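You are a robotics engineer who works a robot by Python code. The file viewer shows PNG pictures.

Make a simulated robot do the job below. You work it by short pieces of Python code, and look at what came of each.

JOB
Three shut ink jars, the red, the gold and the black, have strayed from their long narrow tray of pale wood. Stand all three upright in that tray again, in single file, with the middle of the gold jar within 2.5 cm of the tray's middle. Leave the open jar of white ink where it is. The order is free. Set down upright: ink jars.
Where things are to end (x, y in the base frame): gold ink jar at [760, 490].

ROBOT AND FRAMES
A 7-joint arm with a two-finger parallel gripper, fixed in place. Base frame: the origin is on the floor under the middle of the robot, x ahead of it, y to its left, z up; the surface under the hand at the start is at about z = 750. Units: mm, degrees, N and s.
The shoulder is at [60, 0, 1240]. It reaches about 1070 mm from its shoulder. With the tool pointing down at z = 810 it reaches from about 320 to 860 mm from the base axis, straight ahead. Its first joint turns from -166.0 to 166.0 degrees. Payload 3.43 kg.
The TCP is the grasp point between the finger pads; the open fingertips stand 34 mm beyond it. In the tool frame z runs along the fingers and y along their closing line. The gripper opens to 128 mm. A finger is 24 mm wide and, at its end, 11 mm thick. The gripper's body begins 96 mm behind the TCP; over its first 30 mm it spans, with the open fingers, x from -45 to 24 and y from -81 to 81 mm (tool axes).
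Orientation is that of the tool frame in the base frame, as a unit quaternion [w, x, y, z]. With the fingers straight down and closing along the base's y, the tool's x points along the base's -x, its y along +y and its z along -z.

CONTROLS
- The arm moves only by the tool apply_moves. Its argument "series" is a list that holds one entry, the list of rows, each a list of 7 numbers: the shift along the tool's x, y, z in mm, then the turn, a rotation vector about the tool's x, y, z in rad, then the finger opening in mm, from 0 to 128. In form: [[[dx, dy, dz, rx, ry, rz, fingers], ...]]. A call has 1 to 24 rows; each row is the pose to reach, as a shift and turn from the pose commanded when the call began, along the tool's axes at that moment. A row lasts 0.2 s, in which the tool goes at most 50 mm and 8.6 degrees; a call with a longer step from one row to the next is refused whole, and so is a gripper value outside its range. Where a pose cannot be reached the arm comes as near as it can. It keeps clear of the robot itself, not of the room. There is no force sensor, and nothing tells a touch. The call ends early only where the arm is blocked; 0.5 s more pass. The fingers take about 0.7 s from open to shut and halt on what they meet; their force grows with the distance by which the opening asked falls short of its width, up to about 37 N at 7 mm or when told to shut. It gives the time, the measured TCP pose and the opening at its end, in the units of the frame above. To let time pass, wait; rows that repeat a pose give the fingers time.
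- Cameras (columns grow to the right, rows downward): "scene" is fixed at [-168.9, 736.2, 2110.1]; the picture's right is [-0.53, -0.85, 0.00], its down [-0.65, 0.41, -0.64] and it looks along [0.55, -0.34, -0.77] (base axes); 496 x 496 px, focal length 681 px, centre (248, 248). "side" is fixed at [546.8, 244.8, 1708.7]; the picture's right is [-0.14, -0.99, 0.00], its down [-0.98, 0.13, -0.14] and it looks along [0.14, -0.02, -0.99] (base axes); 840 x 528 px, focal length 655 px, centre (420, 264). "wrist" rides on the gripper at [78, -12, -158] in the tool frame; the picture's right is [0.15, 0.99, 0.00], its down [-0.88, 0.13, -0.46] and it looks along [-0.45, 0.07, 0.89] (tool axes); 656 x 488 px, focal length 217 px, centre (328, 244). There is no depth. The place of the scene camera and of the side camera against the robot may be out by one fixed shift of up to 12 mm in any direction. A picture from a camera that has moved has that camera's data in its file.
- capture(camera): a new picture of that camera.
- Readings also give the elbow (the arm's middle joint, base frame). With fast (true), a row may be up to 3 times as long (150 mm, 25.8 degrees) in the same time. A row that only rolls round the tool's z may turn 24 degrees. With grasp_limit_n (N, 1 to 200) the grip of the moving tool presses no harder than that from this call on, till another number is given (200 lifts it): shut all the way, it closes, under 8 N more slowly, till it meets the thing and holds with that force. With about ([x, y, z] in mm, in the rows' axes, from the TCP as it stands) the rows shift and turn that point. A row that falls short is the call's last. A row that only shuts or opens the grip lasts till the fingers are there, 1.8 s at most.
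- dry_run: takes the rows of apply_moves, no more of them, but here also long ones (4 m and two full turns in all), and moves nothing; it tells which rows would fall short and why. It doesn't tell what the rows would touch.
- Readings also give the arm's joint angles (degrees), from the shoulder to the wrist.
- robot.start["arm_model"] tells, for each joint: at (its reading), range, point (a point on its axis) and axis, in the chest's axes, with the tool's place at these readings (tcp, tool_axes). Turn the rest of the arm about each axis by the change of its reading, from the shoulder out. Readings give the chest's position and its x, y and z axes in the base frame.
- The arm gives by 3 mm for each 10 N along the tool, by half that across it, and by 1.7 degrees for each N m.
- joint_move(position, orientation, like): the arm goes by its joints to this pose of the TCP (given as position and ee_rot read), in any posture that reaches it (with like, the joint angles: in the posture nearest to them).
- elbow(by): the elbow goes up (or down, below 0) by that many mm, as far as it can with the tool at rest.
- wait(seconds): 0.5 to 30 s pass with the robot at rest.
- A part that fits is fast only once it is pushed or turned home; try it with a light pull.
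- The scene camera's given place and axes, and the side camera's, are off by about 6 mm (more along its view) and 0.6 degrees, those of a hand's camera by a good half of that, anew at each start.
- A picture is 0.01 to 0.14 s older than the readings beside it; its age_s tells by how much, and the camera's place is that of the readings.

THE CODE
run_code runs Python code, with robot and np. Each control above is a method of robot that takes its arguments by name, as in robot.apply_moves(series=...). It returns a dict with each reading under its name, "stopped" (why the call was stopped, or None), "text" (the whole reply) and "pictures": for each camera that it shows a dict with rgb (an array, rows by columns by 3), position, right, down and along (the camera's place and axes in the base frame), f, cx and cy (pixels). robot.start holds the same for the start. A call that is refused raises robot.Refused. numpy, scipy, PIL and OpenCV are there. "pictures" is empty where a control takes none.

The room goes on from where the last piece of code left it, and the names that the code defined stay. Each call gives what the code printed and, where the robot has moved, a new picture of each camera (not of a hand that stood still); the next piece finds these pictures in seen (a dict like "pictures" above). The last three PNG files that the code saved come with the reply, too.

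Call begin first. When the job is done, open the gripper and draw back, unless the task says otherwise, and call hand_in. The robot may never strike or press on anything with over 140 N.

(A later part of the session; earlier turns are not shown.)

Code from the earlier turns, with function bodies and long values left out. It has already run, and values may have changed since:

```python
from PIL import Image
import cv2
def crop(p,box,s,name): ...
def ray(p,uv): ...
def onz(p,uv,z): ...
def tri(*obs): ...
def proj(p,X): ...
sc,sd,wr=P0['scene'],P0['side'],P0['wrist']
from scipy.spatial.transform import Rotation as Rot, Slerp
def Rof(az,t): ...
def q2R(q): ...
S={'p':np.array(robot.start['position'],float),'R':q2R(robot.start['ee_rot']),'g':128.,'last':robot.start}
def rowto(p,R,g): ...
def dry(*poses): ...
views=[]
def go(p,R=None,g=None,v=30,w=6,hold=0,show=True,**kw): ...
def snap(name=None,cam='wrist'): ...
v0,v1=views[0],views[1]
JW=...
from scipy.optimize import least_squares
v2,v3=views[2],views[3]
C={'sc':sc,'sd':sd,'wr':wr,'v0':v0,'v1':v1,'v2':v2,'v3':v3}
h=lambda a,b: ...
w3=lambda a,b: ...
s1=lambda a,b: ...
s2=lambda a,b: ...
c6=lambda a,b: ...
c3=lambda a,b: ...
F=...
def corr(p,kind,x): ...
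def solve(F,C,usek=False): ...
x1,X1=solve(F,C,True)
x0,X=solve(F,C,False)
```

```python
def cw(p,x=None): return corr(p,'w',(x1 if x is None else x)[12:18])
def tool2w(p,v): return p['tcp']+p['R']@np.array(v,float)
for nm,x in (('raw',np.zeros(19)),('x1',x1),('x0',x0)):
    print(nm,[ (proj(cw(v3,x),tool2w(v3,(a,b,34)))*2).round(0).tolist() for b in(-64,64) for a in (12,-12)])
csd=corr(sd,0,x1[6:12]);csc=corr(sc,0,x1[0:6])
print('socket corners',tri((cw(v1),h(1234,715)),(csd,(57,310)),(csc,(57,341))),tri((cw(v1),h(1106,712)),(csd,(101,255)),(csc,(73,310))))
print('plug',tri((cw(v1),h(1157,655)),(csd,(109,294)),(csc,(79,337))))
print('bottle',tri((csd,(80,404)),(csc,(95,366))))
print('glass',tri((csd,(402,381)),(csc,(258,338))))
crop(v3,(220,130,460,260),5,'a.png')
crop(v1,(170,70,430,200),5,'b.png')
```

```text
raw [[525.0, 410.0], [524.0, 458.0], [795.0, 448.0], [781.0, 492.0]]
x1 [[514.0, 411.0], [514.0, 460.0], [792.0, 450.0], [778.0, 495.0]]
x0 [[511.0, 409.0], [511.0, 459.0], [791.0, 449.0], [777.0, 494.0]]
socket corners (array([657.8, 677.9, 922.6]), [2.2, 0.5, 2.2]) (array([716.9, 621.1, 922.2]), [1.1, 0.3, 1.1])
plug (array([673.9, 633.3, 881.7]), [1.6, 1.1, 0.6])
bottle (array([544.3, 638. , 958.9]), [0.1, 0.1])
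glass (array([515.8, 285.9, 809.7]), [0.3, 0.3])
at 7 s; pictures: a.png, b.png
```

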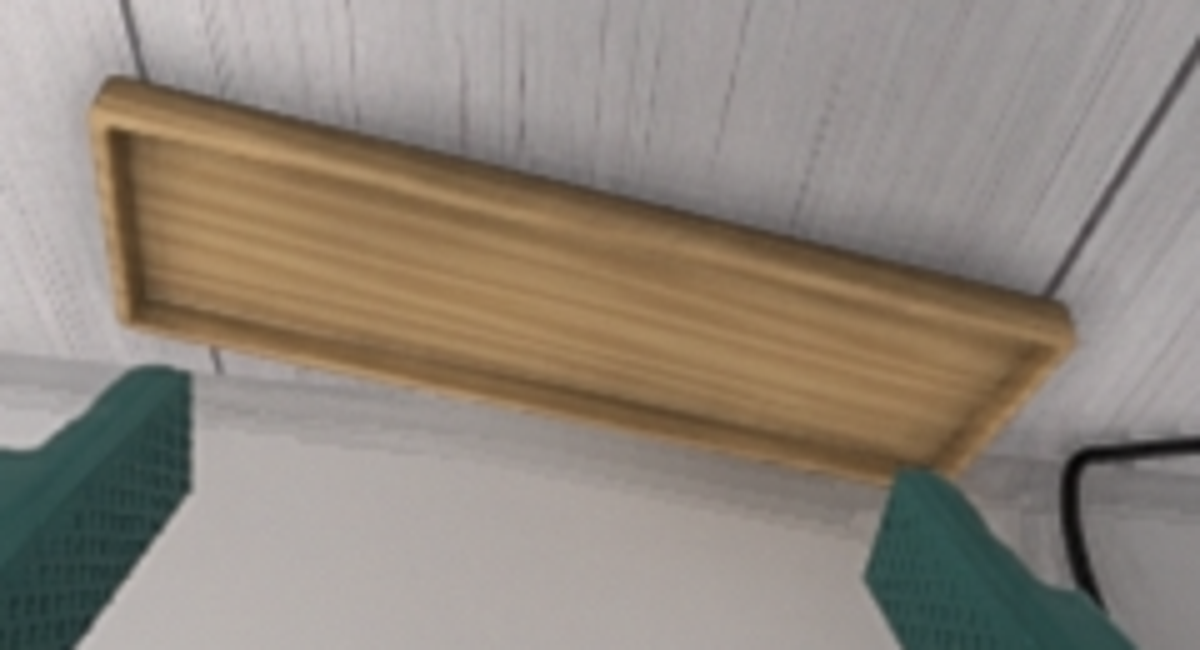

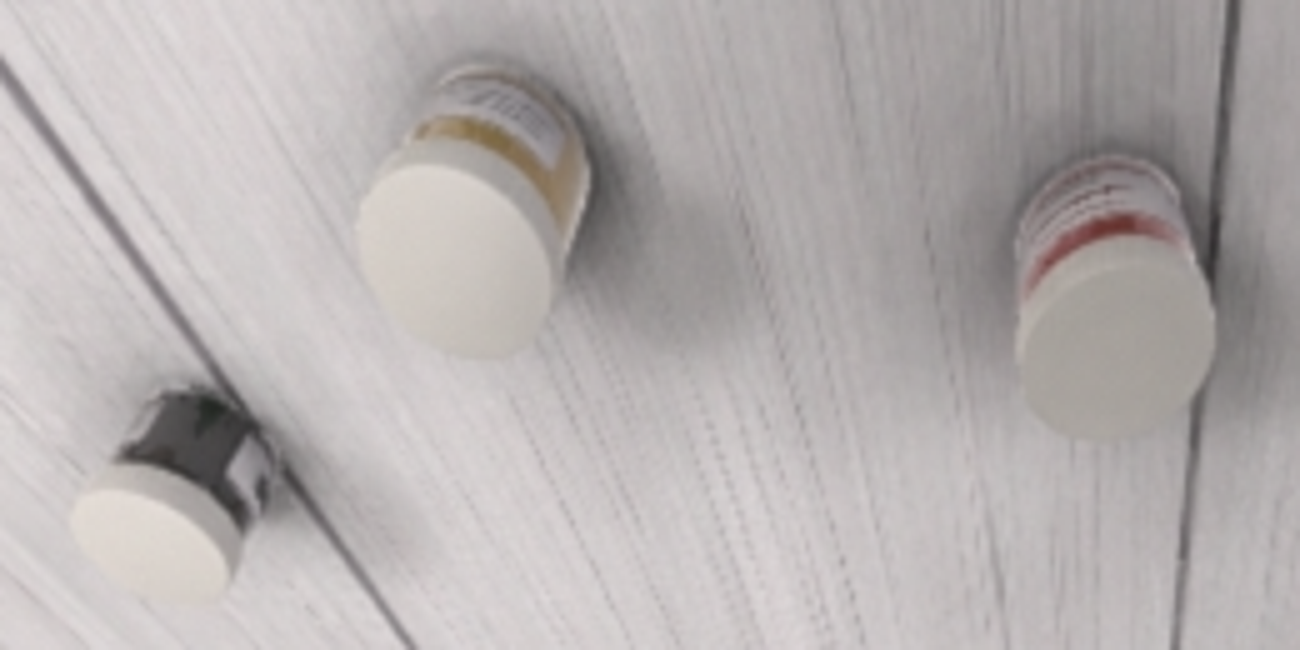

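```python
ZT=749.5
def tcp_for(xy,zb,R): return np.array([xy[0],xy[1],zb+28])-18*R[:,2]
def overlay(p,jars,name,box=None,s=4,cam=None,H=41,r=18):
    q=cw(p) if cam is None else cam
    box=box or (228,130,428,290)
    im=cv2.resize(np.ascontiguousarray(p['rgb'][box[1]:box[3],box[0]:box[2]].astype(np.uint8)),None,fx=s,fy=s,interpolation=cv2.INTER_CUBIC)
    for (x,y,zb) in jars:
        for z,col in ((zb,(0,0,255)),(zb+H,(255,0,0))):
            for a in np.linspace(0,2*np.pi,36,endpoint=False):
                u=(proj(q,(x+r*np.cos(a),y+r*np.sin(a),z))-box[:2])*s
                cv2.circle(im,(int(u[0]),int(u[1])),1,col,-1)
    Image.fromarray(im).save(name)
Rr=Rof(25,30)
red=np.array([648.5,186.5])
go((660,260,900),Rof(30,30),g=80)
go(tcp_for(red,ZT,Rr)-70*Rr[:,2],Rr,hold=1);v4=snap()
overlay(v4,[(*red,ZT)],'a.png',s=6)
```

```text
t 9.6 pos [660.5, 258.5, 900.3] err [ 0.5 -1.5  0.3] [ 0.02 -0.24 -0.15] gap 80.2 elbow [440.6, -175.3, 1117.1] q [30.4, 74.0, -93.9, 109.4, 49.9, -72.4, 52.7]
t 11.3 pos [609.0, 168.8, 853.9] err [0.4 0.9 0.2] [ 0.04 -0.14 -0.  ] gap 80.2 elbow [378.7, -253.8, 1085.3] q [44.1, 70.1, -101.7, 120.2, 42.2, -72.8, 56.8]
at 11 s; pictures: scene, wrist, side, a.png
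```

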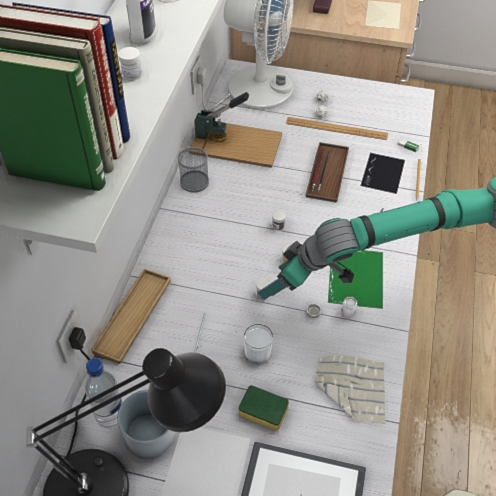

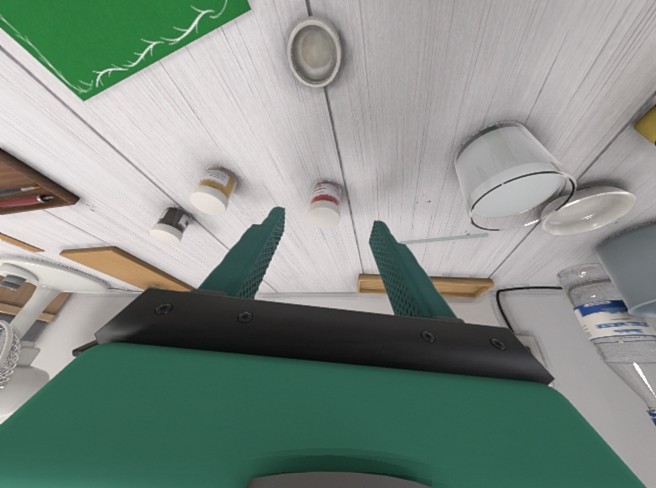

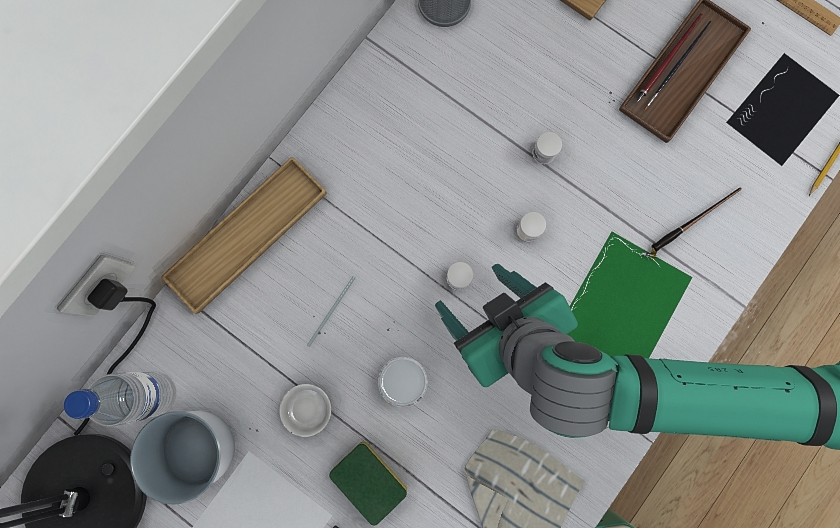

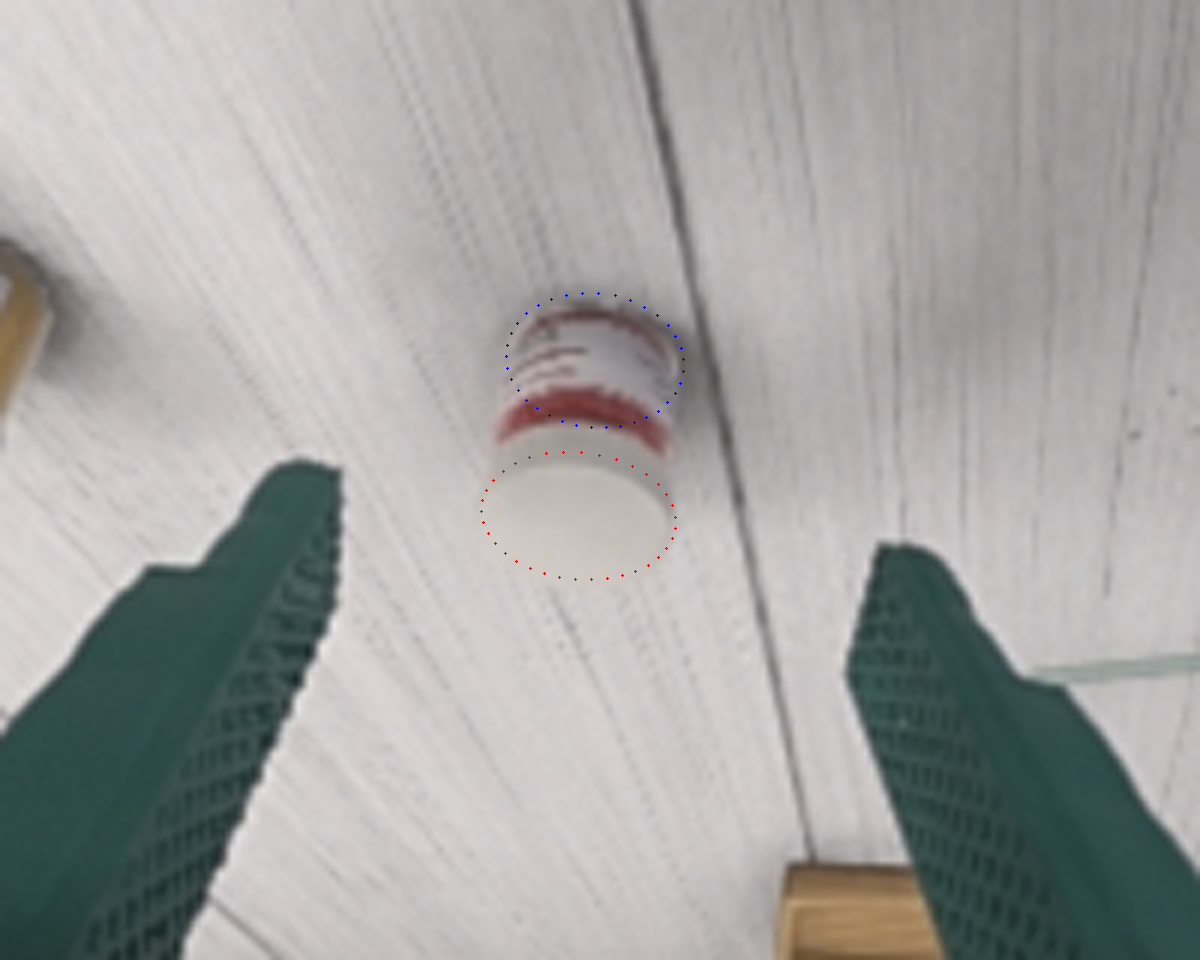

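```python
red=np.array([649.3,186.3])
go(tcp_for(red,ZT,Rr),Rr,v=15,hold=1);v5=snap()
overlay(v5,[(*red,ZT)],'a.png',s=6)
s=snap(cam='side');crop(s,(400,220,560,360),6,'b.png')
s=snap(cam='scene');crop(s,(220,230,340,330),8,'c.png')
```

```text
t 13.2 pos [640.9, 181.8, 793.7] err [-0.2 -0.7  0.6] [-0.11 -0.19 -0.11] gap 80.2 elbow [384.0, -228.5, 1059.8] q [40.7, 66.7, -104.4, 110.4, 39.0, -66.7, 54.5]
at 13 s; pictures: scene, wrist, side, a.png, b.png, c.png
```

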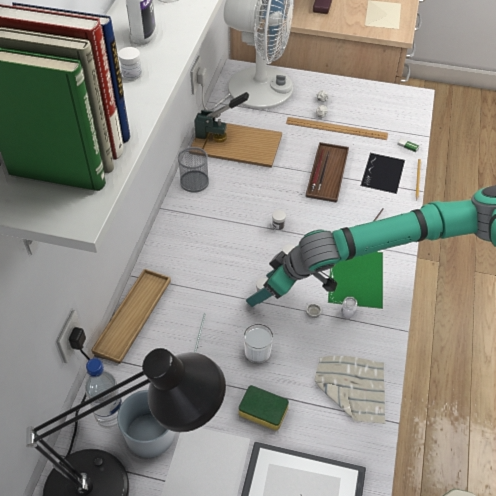

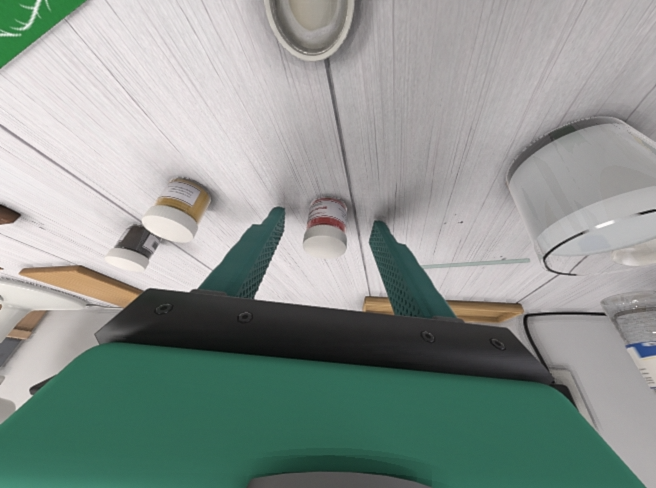

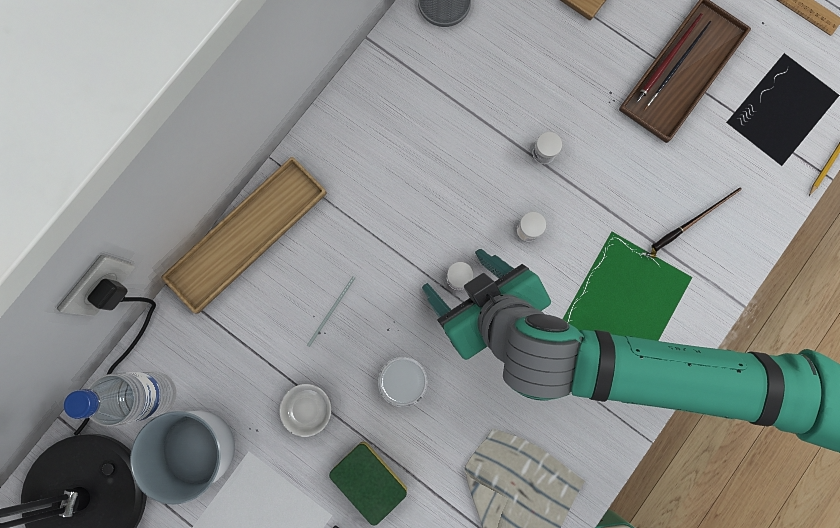

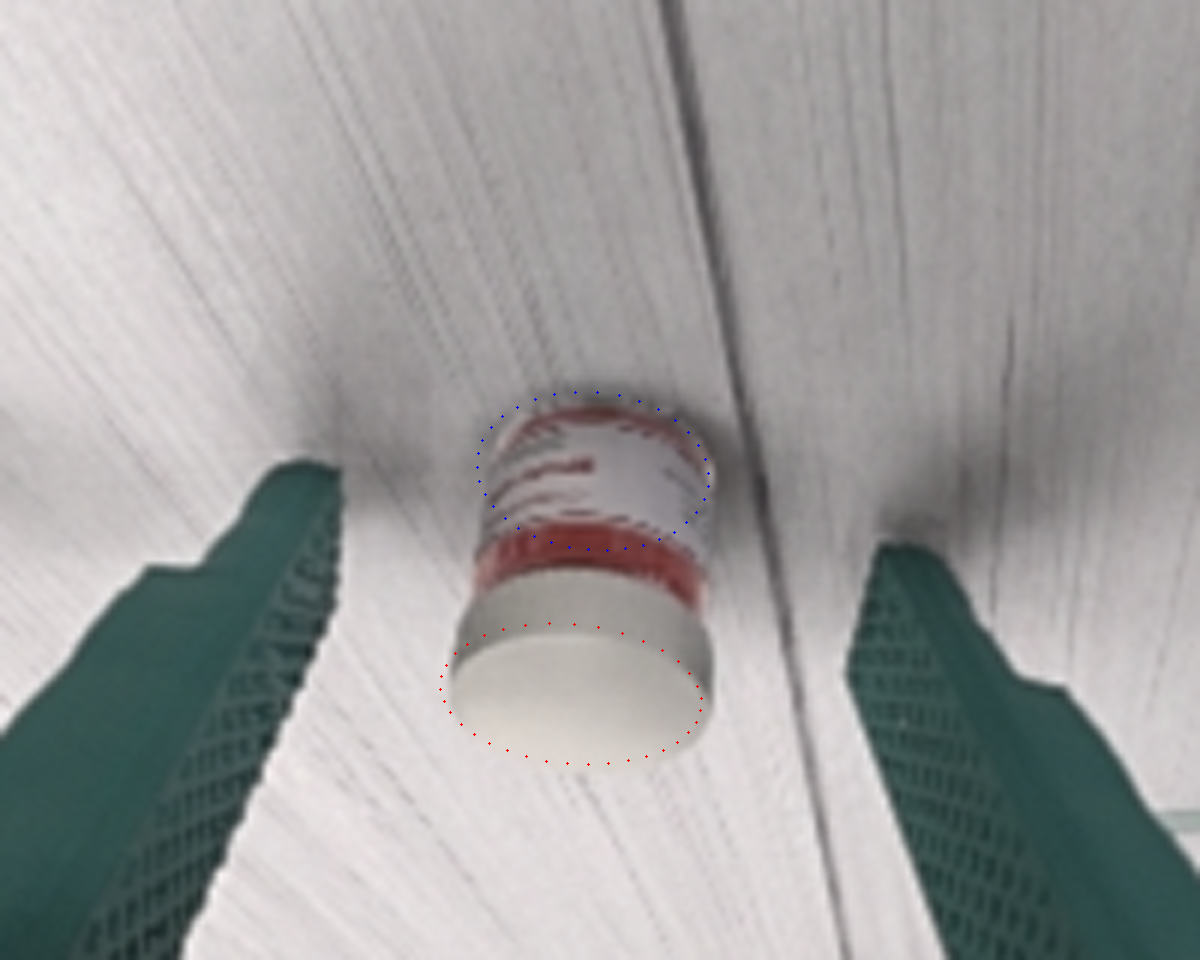

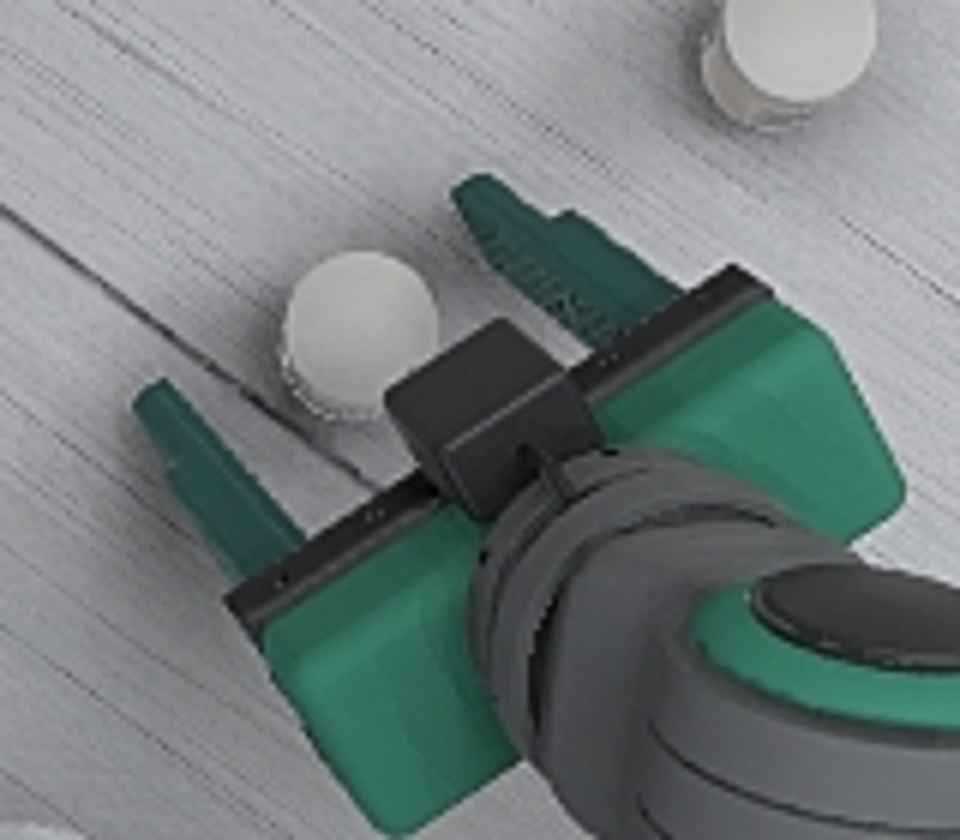

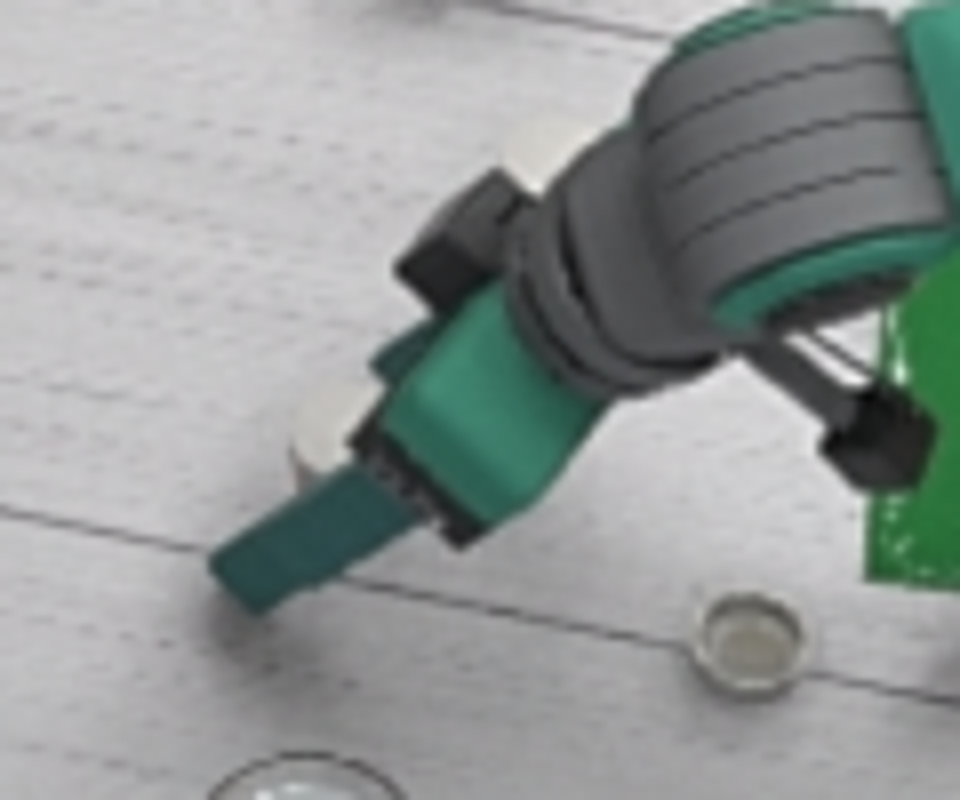

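```python
def grip(g,n=1,**kw):
    r=robot.apply_moves(series=[[[0,0,0,0,0,0,float(g)]]*n],**kw);S['g']=float(g);S['last']=r
    print('t',r['time_s'],'pos',r['position'],'gap',r['finger_gap'],r['stopped']);return r
go(S['p']-0.8*Rr[:,1],g=50,hold=2)
r=grip(0,2,grasp_limit_n=18)
gz=r['position'][2]
v6=snap();overlay(v6,[(*red,ZT)],'a.png',s=6)
go(S['p']+[0,0,40],v=12,hold=1)
v7=snap();overlay(v7,[(*red,ZT+40)],'b.png',s=6)
```

```text
t 14.7 pos [641.1, 181.7, 793.2] err [-0.4 -0.1  0.1] [-0.11 -0.19 -0.11] gap 50.2 elbow [383.9, -227.7, 1058.7] q [40.8, 66.6, -104.4, 110.3, 38.9, -66.7, 54.5]
t 15.9 pos [641.3, 182.5, 793.3] gap 35.6 None
t 17.3 pos [642.0, 180.5, 832.3] err [ 0.5 -1.3 -0.8] [ 0.17 -0.13  0.08] gap 35.6 elbow [389.8, -232.3, 1081.7] q [40.7, 69.5, -101.6, 113.2, 42.5, -69.4, 54.7]
at 17 s; pictures: scene, wrist, side, a.png, b.png
```

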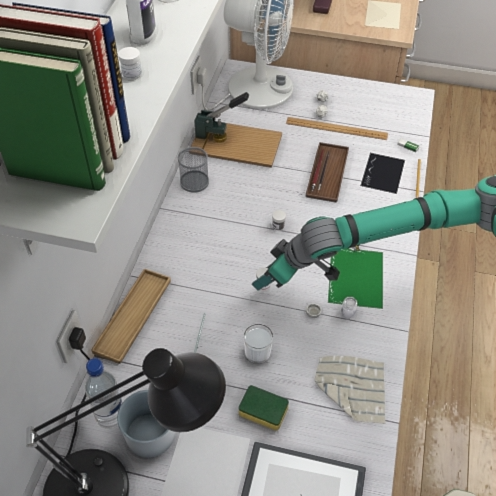

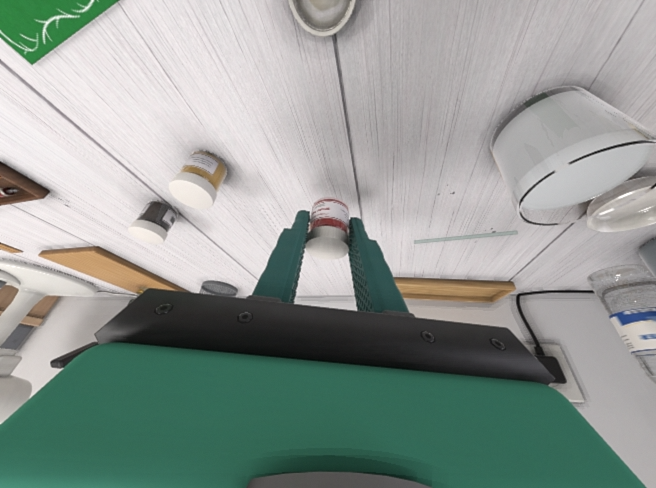

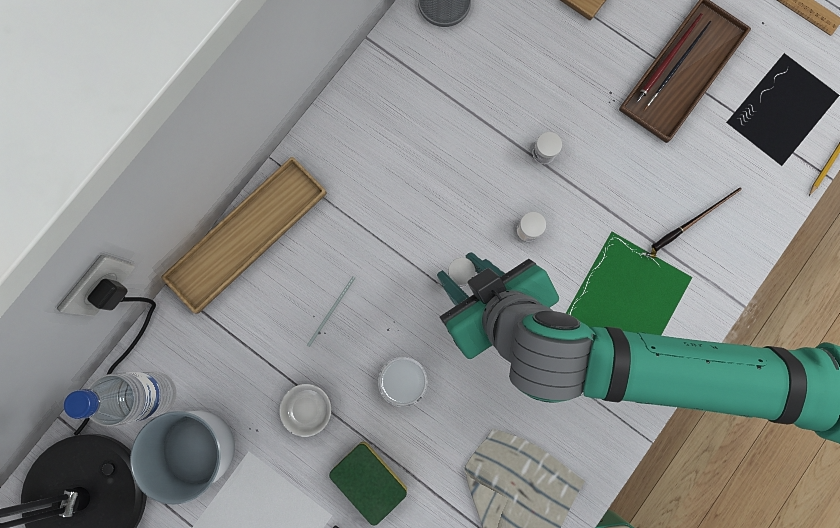

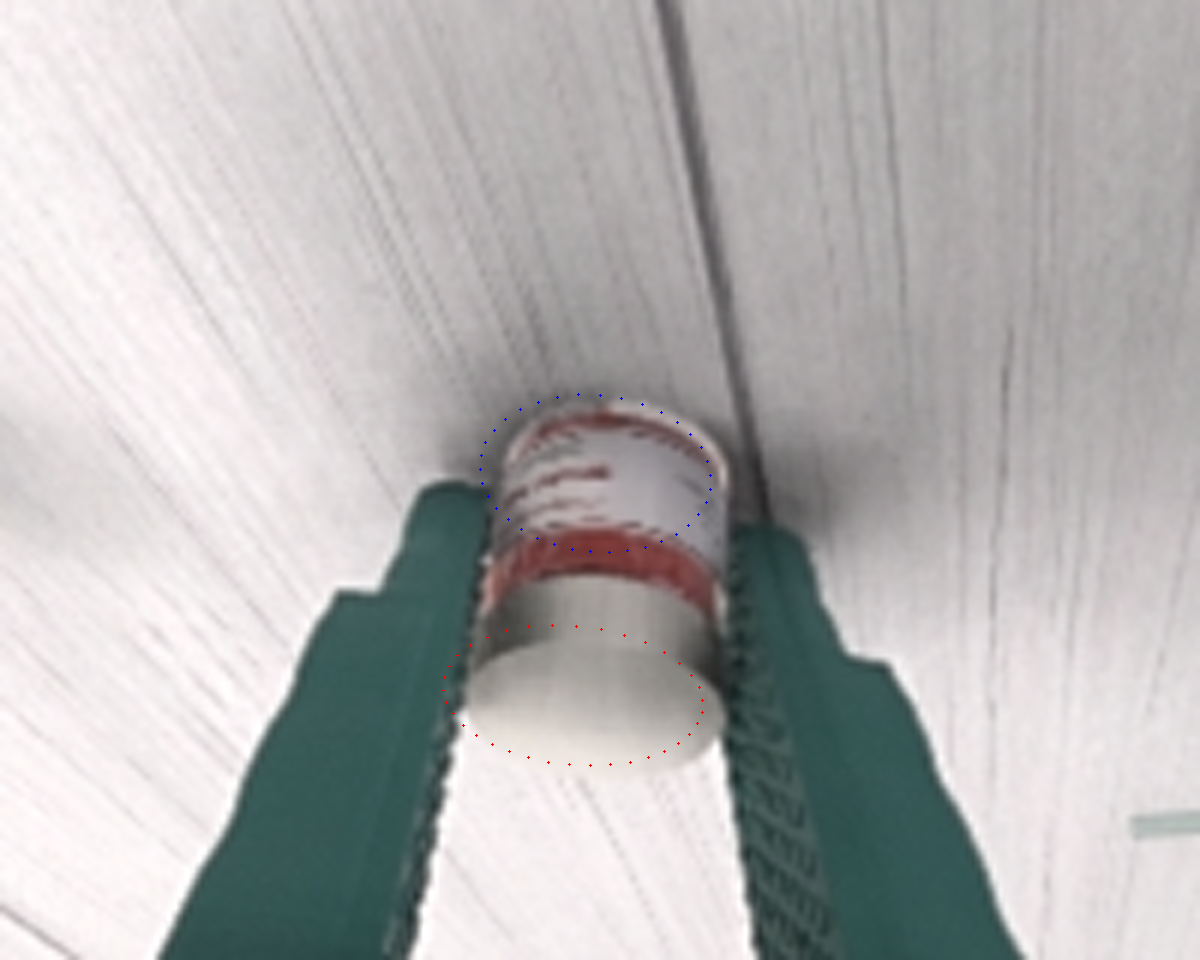

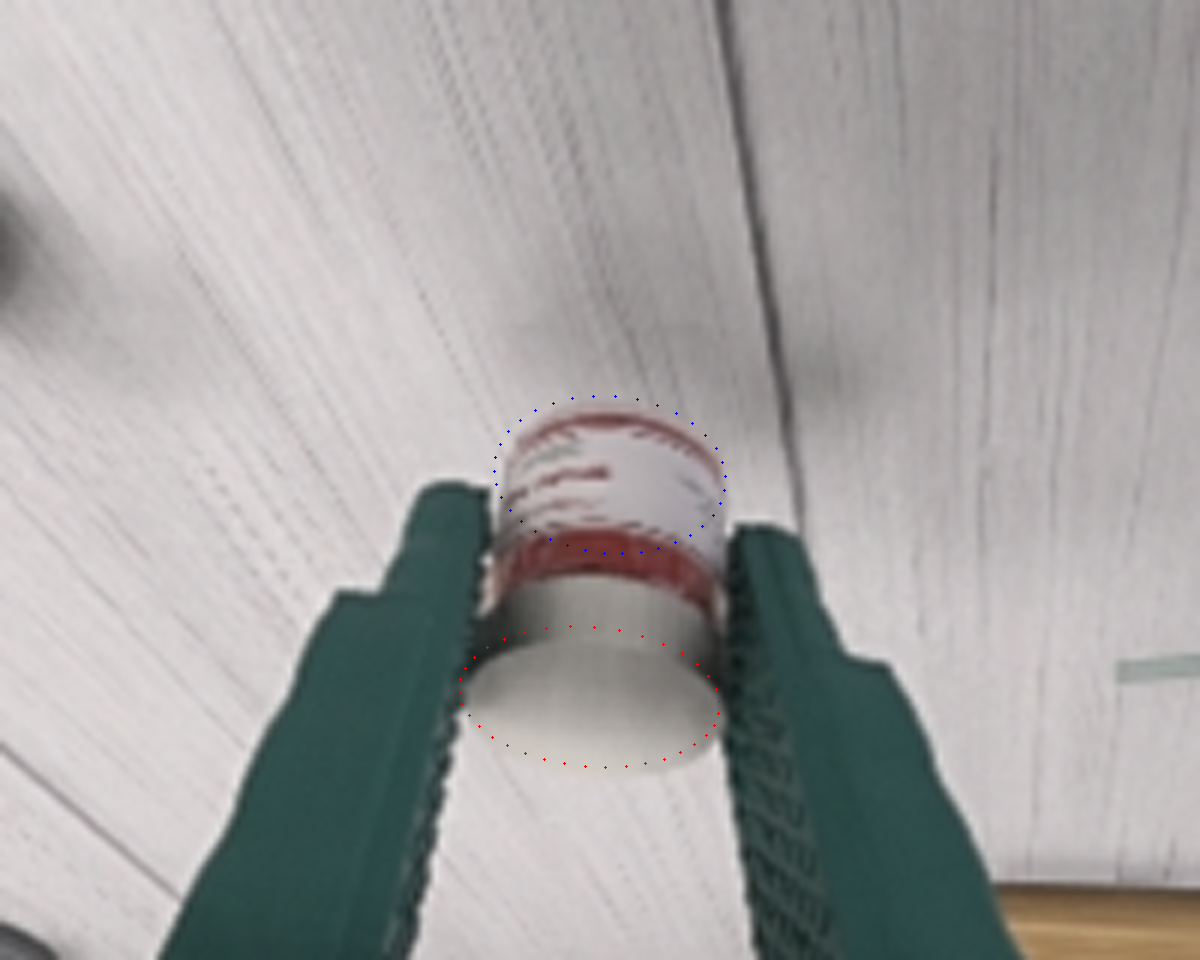

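```python
TM=np.array([755.,487.5]);TU=np.array([-0.599,0.801]);TV=np.array([0.801,0.599])
def tp(u,v,z): return np.r_[TM+u*TU+v*TV,z]
def ovtray(p,name,box,s=5,cam=None,L=128,W=37,zt=763,zf=754,wall=6,jars=()):
    q=cw(p) if cam is None else cam
    im=cv2.resize(np.ascontiguousarray(p['rgb'][box[1]:box[3],box[0]:box[2]].astype(np.uint8)),None,fx=s,fy=s,interpolation=cv2.INTER_CUBIC)
    for (l,w,z,col) in ((L,W,zt,(255,0,0)),(L,W,ZT,(0,0,255)),(L-wall,W-wall,zf,(0,255,0))):
        pts=[(a,b) for a in np.linspace(-l,l,33) for b in(-w,w)]+[(a,b) for a in(-l,l) for b in np.linspace(-w,w,10)]
        for a,b in pts:
            u=(proj(q,tp(a,b,z))-box[:2])*s;cv2.circle(im,(int(u[0]),int(u[1])),1,col,-1)
    Image.fromarray(im).save(name)
Rp=Rof(41,30)
go((680,300,860),Rof(33,30))
go(tcp_for(tp(0,-75,0),800,Rp),Rp,hold=1);v8=snap()
ovtray(v8,'a.png',(210,160,470,300))
crop(v8,(210,160,470,300),5,'b.png')
ovtray(sd,'c.png',(150,145,340,325),cam=csd)
```

```text
t 19.2 pos [681.1, 297.1, 861.4] err [ 1.1 -2.9  1.4] [ 0.04 -0.13  0.25] gap 35.6 elbow [449.2, -135.8, 1103.7] q [25.0, 72.3, -95.7, 101.0, 49.0, -67.1, 49.5]
t 21.0 pos [688.2, 437.5, 843.6] err [0.1 0.8 0. ] [ 0.06 -0.18  0.14] gap 35.6 elbow [474.3, -13.6, 1099.0] q [7.3, 71.6, -92.4, 84.1, 51.9, -62.4, 42.5]
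at 21 s; pictures: scene, wrist, side, a.png, b.png, c.png
```

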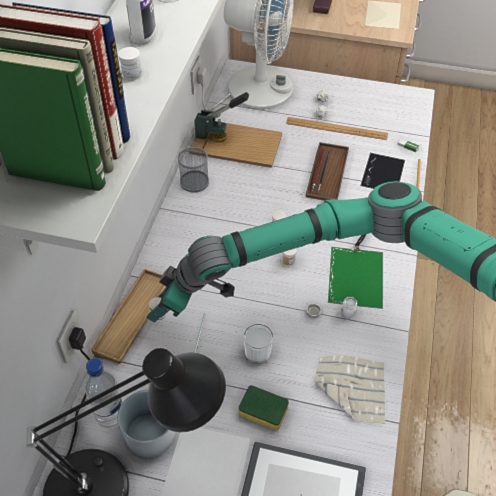

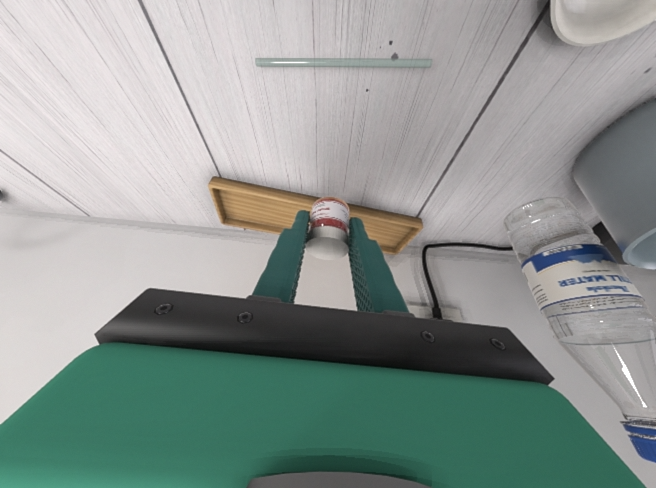

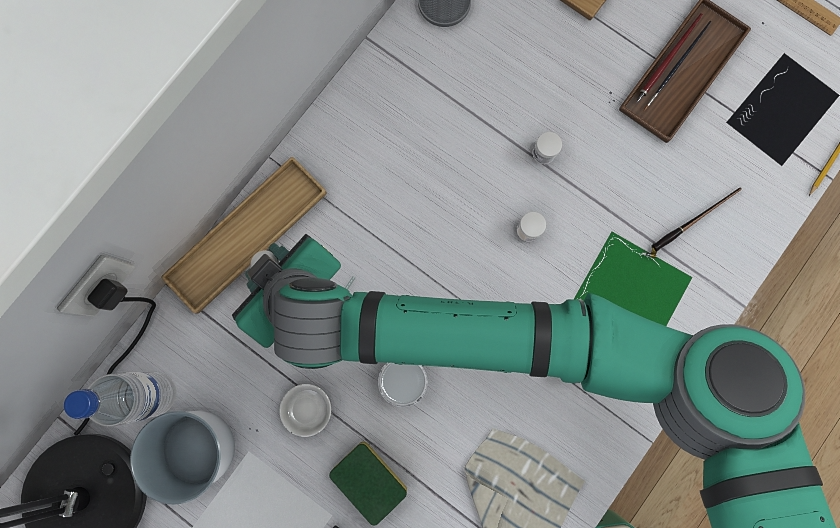

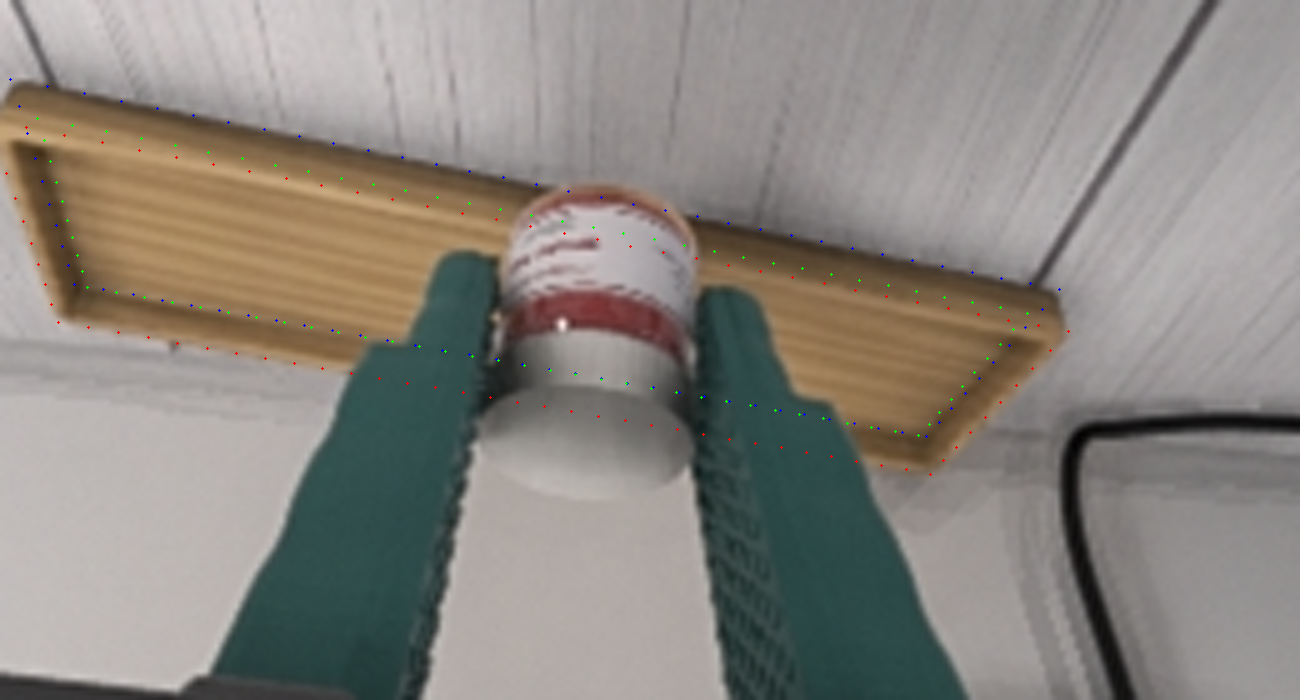

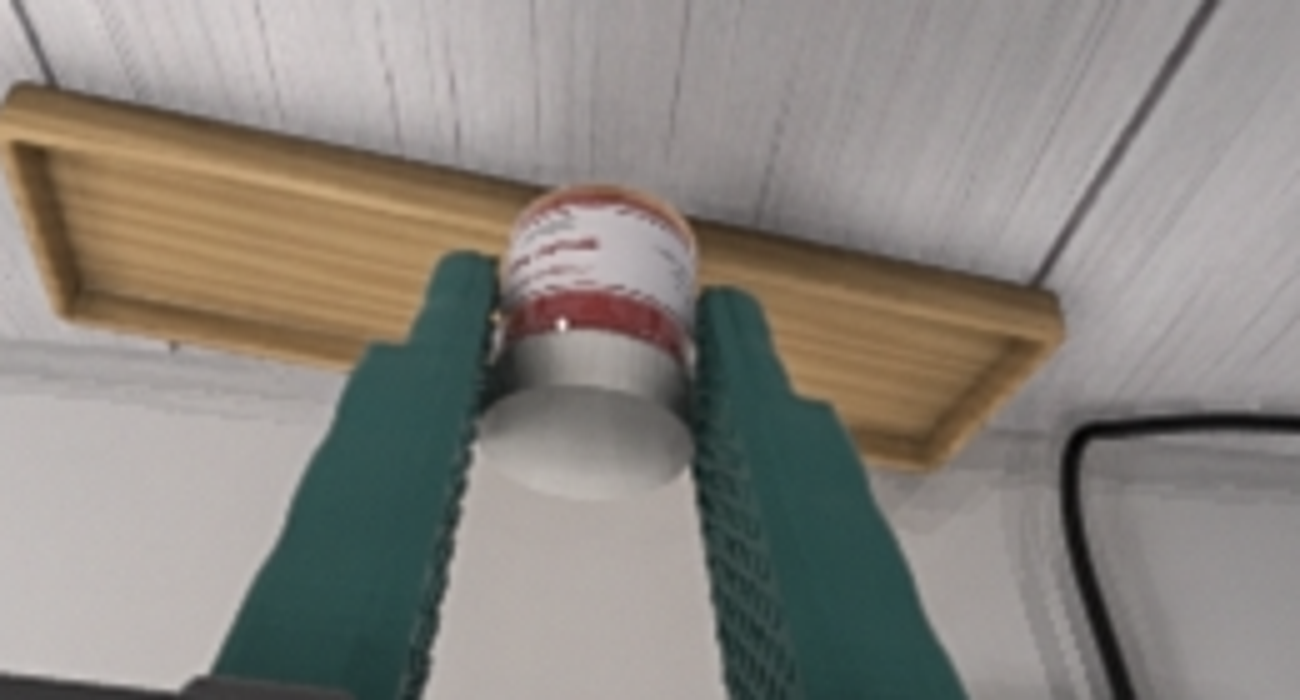

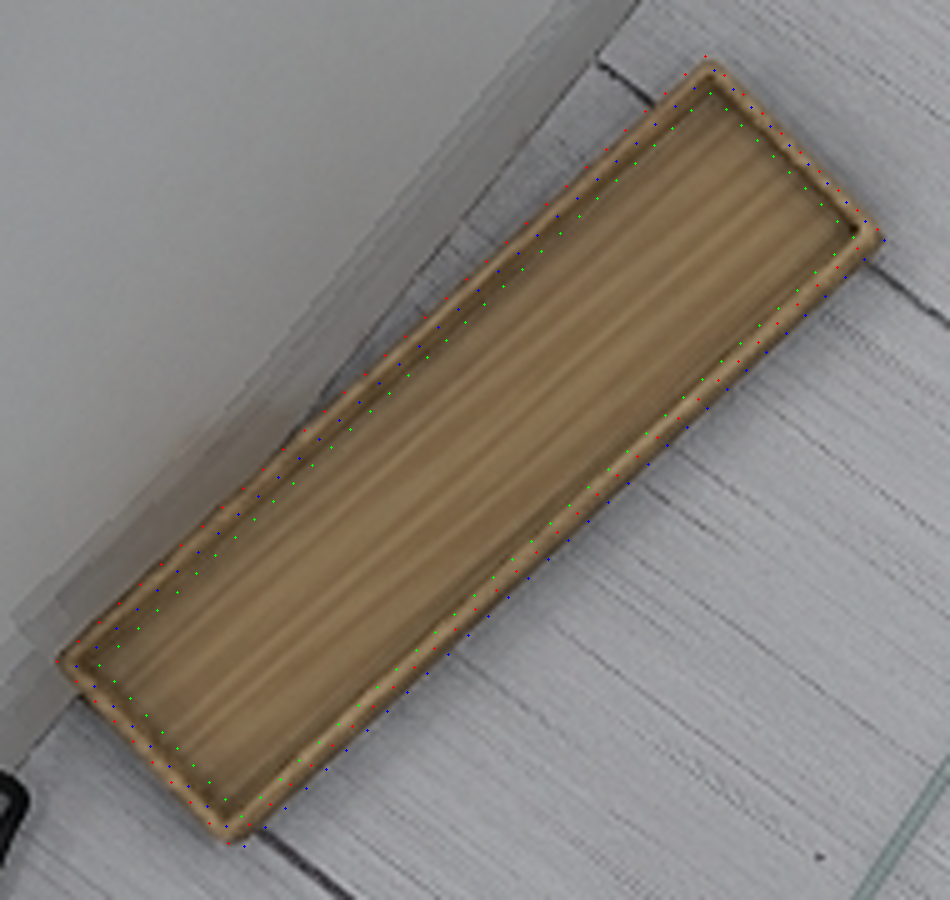

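```python
go(tcp_for(tp(65,0,0),790,Rp),Rp,v=20)
go(tcp_for(tp(65,0,0),766,Rp),Rp,v=10,hold=1);v9=snap()
ovtray(v9,'a.png',(160,150,420,290))
s=snap(cam='side');crop(s,(70,170,330,380),4,'b.png')
s=snap(cam='scene');crop(s,(50,240,230,400),6,'c.png')
```

```text
t 22.9 pos [708.9, 532.4, 833.8] err [-0.4 -1.3  0.2] [0.06 0.07 0.02] gap 35.6 elbow [463.0, 96.6, 1109.9] q [-8.1, 72.5, -89.2, 63.9, 55.8, -58.3, 38.1]
t 24.0 pos [709.9, 533.0, 810.3] err [ 0.6 -0.7  0.7] [0.06 0.07 0.02] gap 35.6 elbow [458.5, 105.6, 1094.5] q [-8.7, 70.6, -89.3, 61.8, 54.6, -56.5, 37.4]
at 24 s; pictures: scene, wrist, side, a.png, b.png, c.png
```

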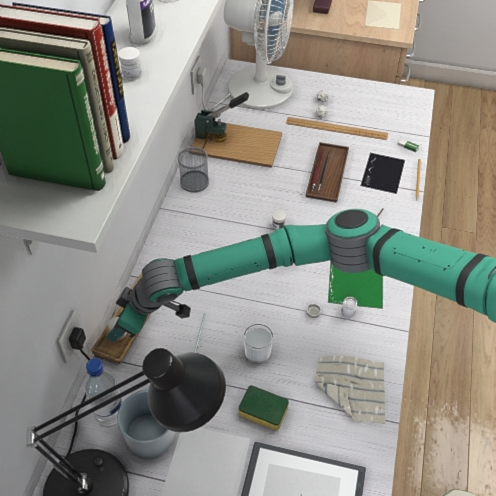

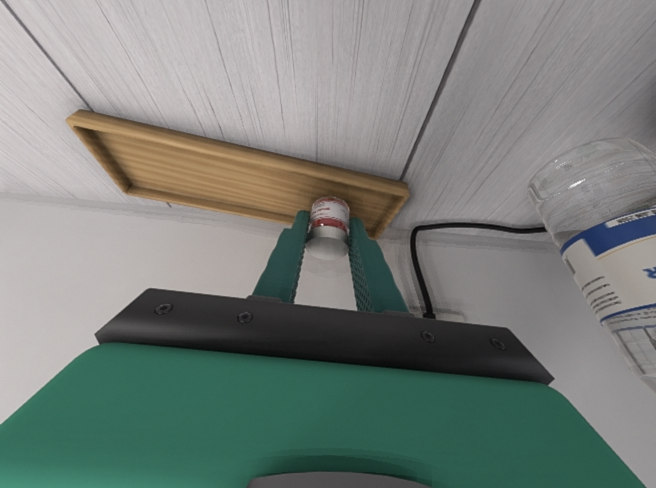

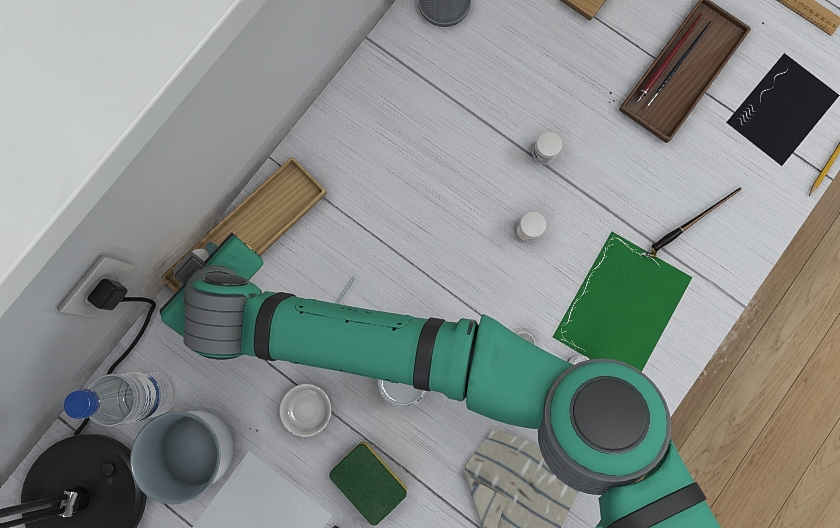

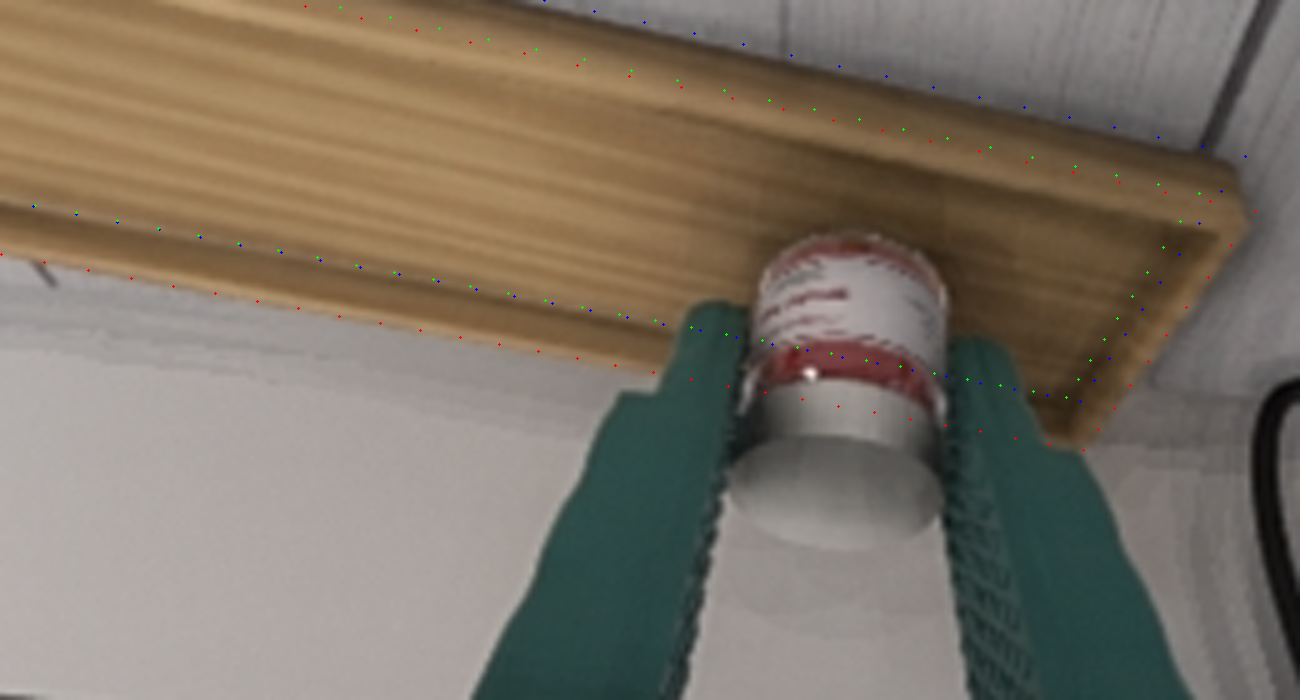

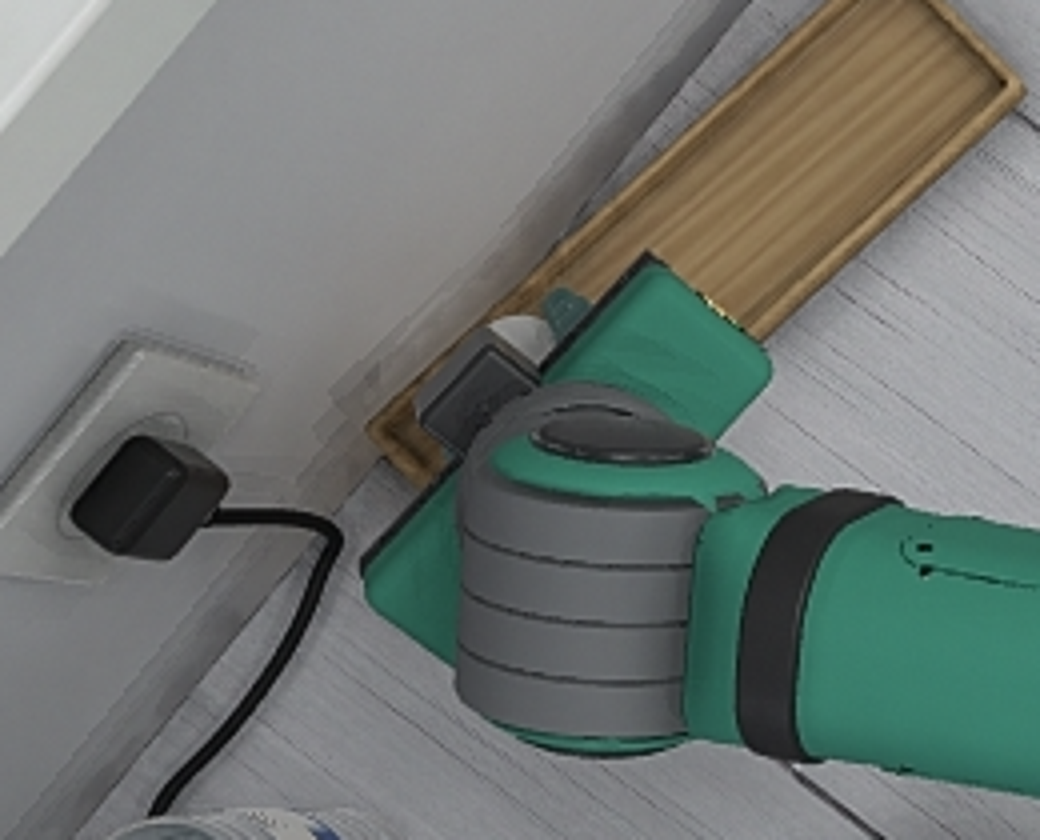

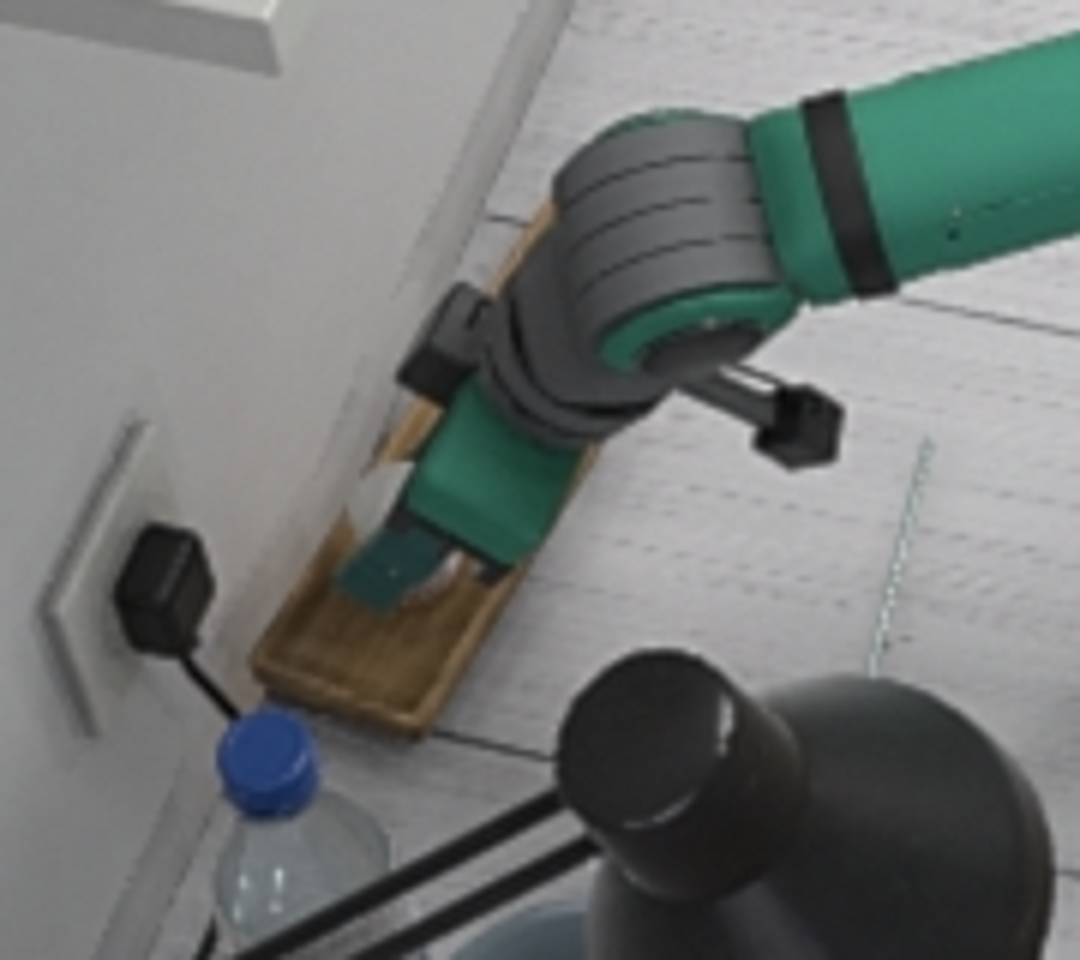

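```python
def jarshift(a,b):
    A=cv2.cvtColor(a['rgb'].astype(np.uint8),cv2.COLOR_RGB2GRAY).astype(np.float32)[203:240,314:344]
    B=cv2.cvtColor(b['rgb'].astype(np.uint8),cv2.COLOR_RGB2GRAY).astype(np.float32)[203:240,314:344]
    W=np.eye(2,3,dtype=np.float32)
    try:
        cc,W=cv2.findTransformECC(A,B,W,cv2.MOTION_TRANSLATION,(3,100,1e-5),None,1);return W[:,2].round(2),round(cc,3)
    except Exception as e: return None
ref=v9
for zb in (759,756,754.5,753.5):
    go(tcp_for(tp(65,0.5,0),zb,Rp),v=4,hold=1);v=snap();print(zb,jarshift(ref,v))
crop(v,(250,160,420,290),7,'a.png')
```

```text
t 25.2 pos [710.1, 533.4, 802.4] err [ 0.4 -0.6 -0.2] [0.06 0.07 0.02] gap 35.6 elbow [459.1, 106.8, 1093.9] q [-9.0, 70.0, -89.3, 61.0, 54.3, -55.8, 37.1]
759 (array([-0.03,  0.13], dtype=float32), 0.955)
t 25.9 pos [710.8, 533.1, 799.6] err [ 1.1 -0.9  0. ] [-0.04  0.03  0.05] gap 35.6 elbow [458.2, 106.7, 1095.5] q [-9.2, 70.5, -90.5, 60.6, 55.1, -54.9, 37.5]
756 (array([-0.01,  0.21], dtype=float32), 0.91)
t 26.7 pos [709.8, 533.5, 798.2] err [ 0.1 -0.5  0.1] [0.06 0.07 0.02] gap 35.6 elbow [456.0, 104.4, 1093.6] q [-9.0, 70.4, -90.6, 60.8, 55.0, -55.0, 37.6]
754.5 (array([-0.08,  0.23], dtype=float32), 0.887)
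t 27.1 pos [709.8, 533.6, 797.8] err [ 0.1 -0.4  0.7] [ 0.06 -0.18  0.14] gap 35.6 elbow [456.0, 104.4, 1093.6] q [-9.0, 70.4, -90.6, 60.8, 54.8, -54.9, 37.6]
753.5 (array([-0.01,  0.26], dtype=float32), 0.883)
at 27 s; pictures: scene, wrist, side, a.png
```

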